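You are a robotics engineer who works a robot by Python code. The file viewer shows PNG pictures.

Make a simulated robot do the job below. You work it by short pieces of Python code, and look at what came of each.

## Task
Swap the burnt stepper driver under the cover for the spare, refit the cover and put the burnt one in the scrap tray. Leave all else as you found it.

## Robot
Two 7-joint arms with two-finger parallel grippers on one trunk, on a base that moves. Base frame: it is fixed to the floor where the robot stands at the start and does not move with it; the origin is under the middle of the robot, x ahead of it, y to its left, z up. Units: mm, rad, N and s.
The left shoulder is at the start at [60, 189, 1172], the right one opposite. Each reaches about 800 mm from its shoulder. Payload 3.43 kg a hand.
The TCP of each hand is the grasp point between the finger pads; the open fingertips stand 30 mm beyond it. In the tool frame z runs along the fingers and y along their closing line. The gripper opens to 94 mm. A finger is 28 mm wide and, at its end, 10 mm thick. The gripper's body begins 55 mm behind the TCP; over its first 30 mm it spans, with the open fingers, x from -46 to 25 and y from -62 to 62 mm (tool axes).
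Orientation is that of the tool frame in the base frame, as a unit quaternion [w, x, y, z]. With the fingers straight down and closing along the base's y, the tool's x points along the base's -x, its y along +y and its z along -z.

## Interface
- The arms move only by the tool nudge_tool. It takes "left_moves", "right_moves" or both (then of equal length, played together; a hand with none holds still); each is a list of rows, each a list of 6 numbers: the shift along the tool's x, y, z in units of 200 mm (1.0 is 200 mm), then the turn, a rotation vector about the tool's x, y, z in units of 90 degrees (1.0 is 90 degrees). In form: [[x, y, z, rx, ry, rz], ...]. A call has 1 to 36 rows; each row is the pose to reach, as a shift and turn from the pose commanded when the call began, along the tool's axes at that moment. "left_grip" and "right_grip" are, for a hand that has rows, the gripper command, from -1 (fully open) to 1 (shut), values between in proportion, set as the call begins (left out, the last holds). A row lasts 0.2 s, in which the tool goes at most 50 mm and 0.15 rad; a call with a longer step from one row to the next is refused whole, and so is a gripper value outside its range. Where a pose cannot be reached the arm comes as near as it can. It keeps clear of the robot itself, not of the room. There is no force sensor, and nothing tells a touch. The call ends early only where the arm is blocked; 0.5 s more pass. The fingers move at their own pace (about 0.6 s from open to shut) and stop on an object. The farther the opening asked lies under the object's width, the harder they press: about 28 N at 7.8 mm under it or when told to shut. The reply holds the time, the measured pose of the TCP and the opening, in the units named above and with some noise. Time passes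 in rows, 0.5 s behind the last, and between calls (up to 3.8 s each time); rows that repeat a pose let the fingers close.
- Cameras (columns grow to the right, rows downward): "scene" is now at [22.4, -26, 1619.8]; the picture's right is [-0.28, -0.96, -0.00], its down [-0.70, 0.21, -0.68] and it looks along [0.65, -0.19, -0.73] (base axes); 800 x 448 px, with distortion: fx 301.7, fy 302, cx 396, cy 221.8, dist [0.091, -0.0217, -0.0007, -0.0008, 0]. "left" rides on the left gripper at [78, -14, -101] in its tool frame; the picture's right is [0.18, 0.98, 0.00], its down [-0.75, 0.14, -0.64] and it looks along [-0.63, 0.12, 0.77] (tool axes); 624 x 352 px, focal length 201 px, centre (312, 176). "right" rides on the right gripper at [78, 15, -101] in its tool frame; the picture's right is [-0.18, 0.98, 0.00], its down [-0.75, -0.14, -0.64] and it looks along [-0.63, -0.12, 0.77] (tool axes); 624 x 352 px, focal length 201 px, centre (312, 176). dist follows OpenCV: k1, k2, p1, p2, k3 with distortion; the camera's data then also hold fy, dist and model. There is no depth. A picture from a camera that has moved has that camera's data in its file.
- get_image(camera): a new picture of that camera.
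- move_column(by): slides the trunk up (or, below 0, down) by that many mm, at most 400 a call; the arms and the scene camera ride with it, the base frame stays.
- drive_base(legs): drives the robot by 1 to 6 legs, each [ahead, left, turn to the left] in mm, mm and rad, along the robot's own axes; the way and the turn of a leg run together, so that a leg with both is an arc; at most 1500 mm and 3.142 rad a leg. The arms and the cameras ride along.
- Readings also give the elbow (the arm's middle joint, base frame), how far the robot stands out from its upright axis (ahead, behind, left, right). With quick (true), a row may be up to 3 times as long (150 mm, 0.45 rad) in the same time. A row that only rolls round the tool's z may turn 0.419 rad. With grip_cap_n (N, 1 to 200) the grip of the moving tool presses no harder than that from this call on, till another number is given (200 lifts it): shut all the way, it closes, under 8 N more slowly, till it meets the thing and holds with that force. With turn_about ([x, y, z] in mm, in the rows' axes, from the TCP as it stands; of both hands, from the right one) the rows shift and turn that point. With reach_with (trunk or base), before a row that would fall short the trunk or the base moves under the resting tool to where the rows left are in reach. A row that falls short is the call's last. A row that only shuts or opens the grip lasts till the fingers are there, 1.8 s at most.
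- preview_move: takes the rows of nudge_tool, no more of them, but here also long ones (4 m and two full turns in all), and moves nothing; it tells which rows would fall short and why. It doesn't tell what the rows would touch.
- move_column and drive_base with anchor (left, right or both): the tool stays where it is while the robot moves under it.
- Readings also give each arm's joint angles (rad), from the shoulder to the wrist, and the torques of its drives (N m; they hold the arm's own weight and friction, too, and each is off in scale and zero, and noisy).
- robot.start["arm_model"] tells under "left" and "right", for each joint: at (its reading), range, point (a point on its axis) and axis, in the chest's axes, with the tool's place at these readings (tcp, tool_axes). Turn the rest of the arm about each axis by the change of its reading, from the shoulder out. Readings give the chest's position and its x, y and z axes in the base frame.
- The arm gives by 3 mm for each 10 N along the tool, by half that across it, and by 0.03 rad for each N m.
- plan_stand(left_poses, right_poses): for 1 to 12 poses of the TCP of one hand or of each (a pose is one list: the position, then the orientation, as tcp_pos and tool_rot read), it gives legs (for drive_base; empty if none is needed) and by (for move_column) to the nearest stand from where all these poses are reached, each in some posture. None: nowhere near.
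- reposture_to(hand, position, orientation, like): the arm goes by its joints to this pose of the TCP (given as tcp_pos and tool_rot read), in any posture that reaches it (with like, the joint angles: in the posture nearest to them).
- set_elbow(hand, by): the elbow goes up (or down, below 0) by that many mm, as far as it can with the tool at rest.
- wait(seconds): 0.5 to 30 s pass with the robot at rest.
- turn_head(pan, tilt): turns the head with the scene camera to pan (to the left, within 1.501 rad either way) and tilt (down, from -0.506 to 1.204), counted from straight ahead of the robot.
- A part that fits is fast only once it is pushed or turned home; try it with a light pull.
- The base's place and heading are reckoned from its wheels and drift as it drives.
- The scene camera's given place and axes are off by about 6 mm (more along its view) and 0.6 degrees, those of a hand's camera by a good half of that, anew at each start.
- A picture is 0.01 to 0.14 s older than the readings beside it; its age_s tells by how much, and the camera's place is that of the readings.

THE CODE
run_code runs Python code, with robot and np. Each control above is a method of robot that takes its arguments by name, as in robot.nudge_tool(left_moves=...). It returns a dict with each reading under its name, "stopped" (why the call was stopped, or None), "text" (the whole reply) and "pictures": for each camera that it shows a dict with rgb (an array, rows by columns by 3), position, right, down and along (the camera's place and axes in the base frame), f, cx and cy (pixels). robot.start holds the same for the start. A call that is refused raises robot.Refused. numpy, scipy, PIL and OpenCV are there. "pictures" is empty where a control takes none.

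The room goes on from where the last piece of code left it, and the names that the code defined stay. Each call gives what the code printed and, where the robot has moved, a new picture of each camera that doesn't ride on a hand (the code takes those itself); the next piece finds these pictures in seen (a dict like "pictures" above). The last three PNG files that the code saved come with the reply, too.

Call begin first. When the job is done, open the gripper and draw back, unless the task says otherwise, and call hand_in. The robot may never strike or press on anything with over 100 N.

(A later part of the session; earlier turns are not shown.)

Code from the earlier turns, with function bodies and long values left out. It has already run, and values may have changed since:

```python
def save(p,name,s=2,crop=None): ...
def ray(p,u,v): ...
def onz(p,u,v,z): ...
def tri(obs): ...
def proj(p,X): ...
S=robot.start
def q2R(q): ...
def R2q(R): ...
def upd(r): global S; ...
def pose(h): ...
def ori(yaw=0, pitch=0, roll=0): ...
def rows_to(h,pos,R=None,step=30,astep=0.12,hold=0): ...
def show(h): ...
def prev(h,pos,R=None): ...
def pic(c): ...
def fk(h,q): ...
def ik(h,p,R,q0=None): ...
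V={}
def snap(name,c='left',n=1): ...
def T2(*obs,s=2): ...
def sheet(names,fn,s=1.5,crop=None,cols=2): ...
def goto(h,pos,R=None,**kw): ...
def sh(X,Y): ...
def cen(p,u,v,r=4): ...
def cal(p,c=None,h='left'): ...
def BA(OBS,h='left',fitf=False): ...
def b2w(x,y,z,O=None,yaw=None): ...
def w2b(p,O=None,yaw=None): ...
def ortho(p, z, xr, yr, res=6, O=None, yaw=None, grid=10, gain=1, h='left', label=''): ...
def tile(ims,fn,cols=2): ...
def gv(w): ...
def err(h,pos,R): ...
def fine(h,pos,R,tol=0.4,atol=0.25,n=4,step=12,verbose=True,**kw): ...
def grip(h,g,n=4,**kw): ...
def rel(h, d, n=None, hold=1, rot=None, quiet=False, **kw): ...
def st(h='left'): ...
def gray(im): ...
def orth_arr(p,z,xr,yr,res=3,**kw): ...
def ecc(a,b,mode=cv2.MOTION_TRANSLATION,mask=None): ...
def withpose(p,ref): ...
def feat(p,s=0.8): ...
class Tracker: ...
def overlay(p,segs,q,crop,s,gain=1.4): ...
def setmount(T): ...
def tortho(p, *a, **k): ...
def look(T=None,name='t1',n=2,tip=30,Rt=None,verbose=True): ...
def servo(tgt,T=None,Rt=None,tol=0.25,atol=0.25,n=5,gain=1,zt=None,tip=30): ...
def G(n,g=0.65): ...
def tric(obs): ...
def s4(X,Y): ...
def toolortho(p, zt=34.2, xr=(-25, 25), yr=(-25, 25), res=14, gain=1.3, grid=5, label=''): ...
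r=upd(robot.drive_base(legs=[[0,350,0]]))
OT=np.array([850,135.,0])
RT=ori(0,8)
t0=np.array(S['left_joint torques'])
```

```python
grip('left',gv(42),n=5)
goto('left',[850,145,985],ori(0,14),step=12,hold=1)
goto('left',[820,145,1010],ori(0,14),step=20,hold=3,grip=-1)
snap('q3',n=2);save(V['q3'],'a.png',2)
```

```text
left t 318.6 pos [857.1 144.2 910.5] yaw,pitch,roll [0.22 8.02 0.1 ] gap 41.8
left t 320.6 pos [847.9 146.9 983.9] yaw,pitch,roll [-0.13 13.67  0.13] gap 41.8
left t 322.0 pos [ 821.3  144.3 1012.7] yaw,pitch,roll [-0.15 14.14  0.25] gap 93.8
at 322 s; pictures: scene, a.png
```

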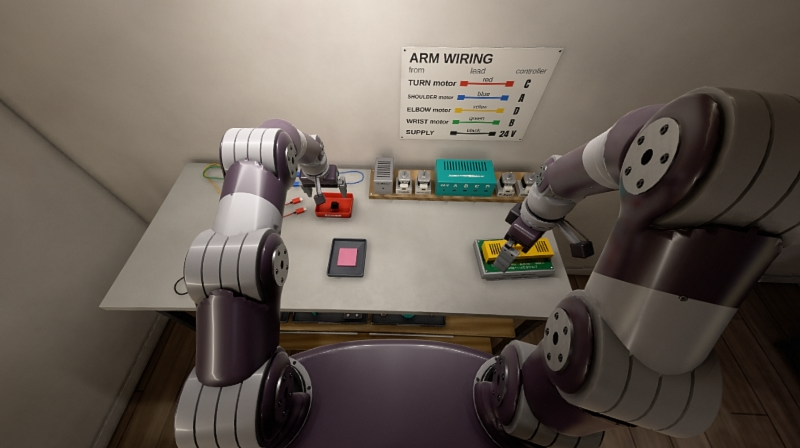

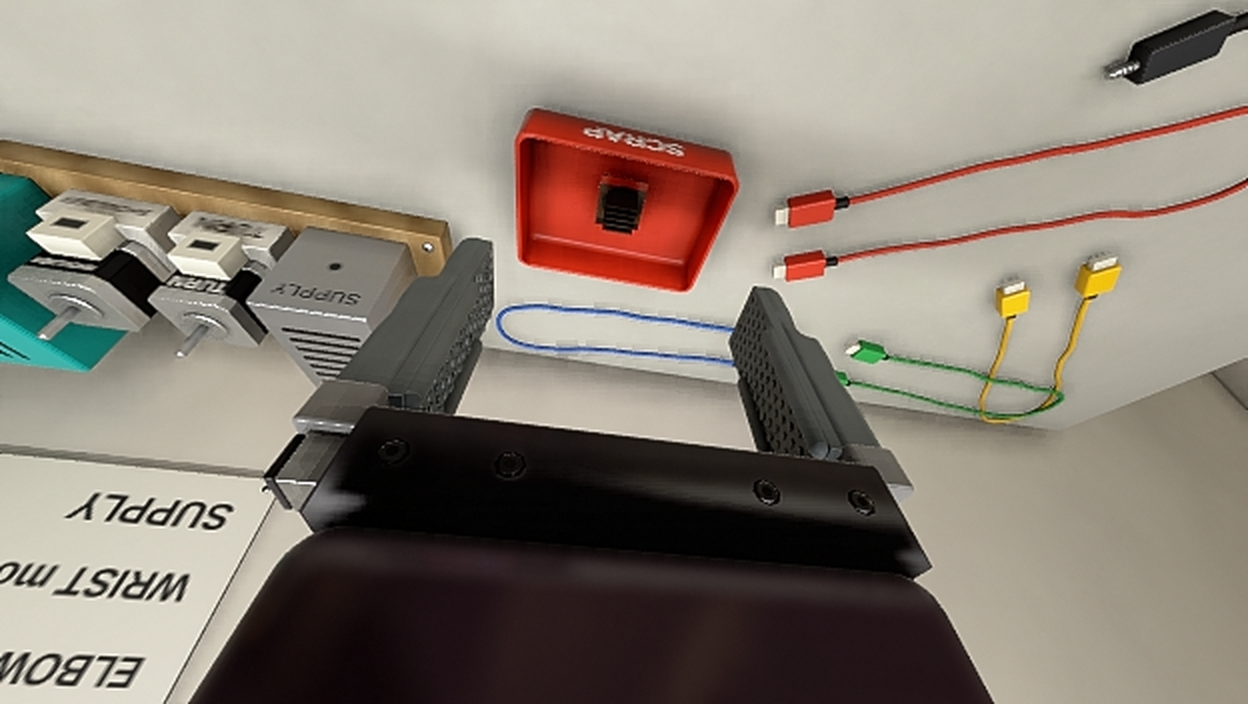

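```python
goto('left',[620,190,1130],ori(0,5),step=30)
goto('right',[530,-420,1060],ori(0,10),step=25)
goto('right',[555,-430,965],ori(0,28),step=15,hold=2)
snap('z0','right',n=3);G('z0',0.75);save(V['z0g'],'a.png',6,(210,90,430,220))
goto('right',[520,-420,1060],ori(0,10),step=20)
goto('right',[480,-480,1170],ori(0,0),step=30)
upd(robot.wait(seconds=3))
snap('z1','scene',n=2);save(V['z1'],'b.png',3.5,(130,120,620,330))
```

```text
left t 324.1 pos [ 618.9  189.1 1128.3] yaw,pitch,roll [-0.09  5.16 -0.57] gap 93.8
right t 326.5 pos [ 531.8 -418.6 1058.6] yaw,pitch,roll [-0.23 10.1   0.02] gap 93.5
right t 328.6 pos [ 553.4 -428.7  966.2] yaw,pitch,roll [ 0.09 28.02  0.09] gap 93.5
right t 330.2 pos [ 521.5 -419.5 1058.3] yaw,pitch,roll [0.   9.87 0.  ] gap 93.5
right t 331.7 pos [ 480.1 -483.4 1175.1] yaw,pitch,roll [0.   0.34 0.  ] gap 93.5
at 335 s; pictures: scene, a.png, b.png
```

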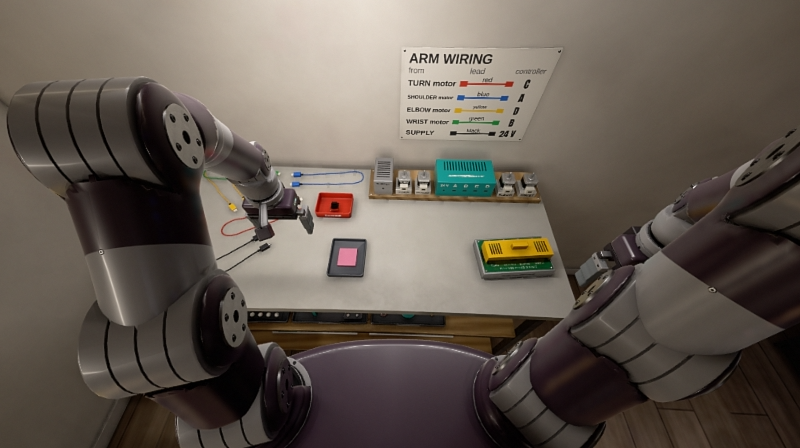

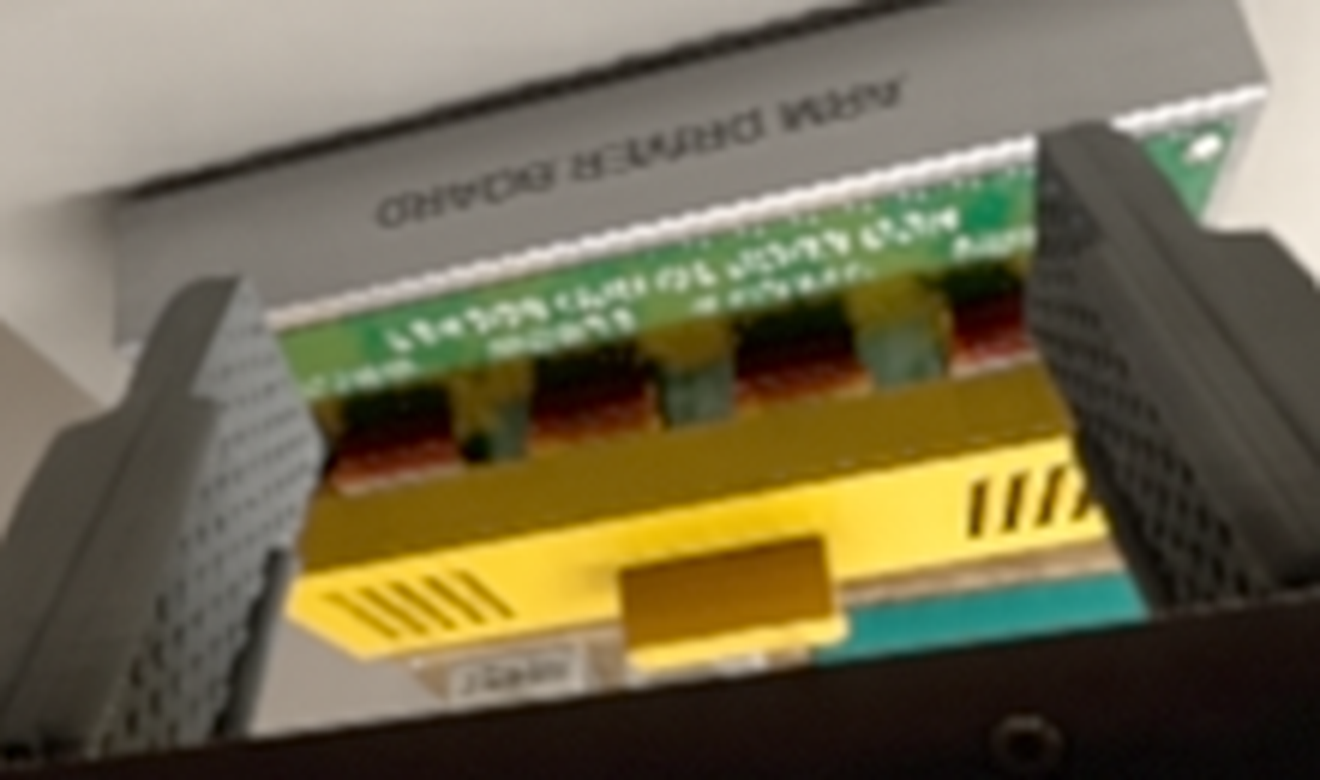

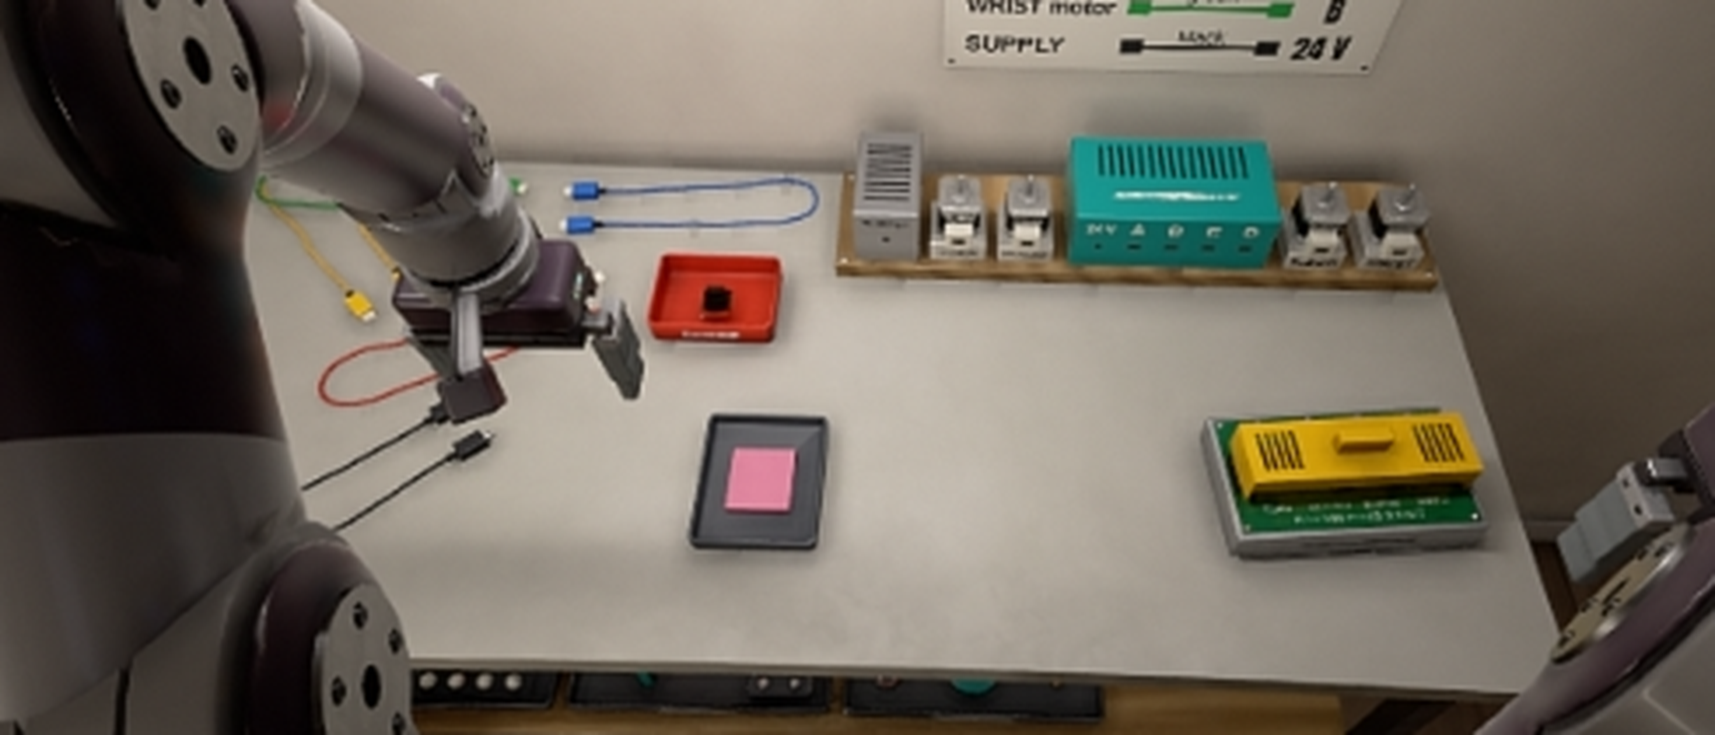

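Request:
hand_in()

```text
Handed in.
```

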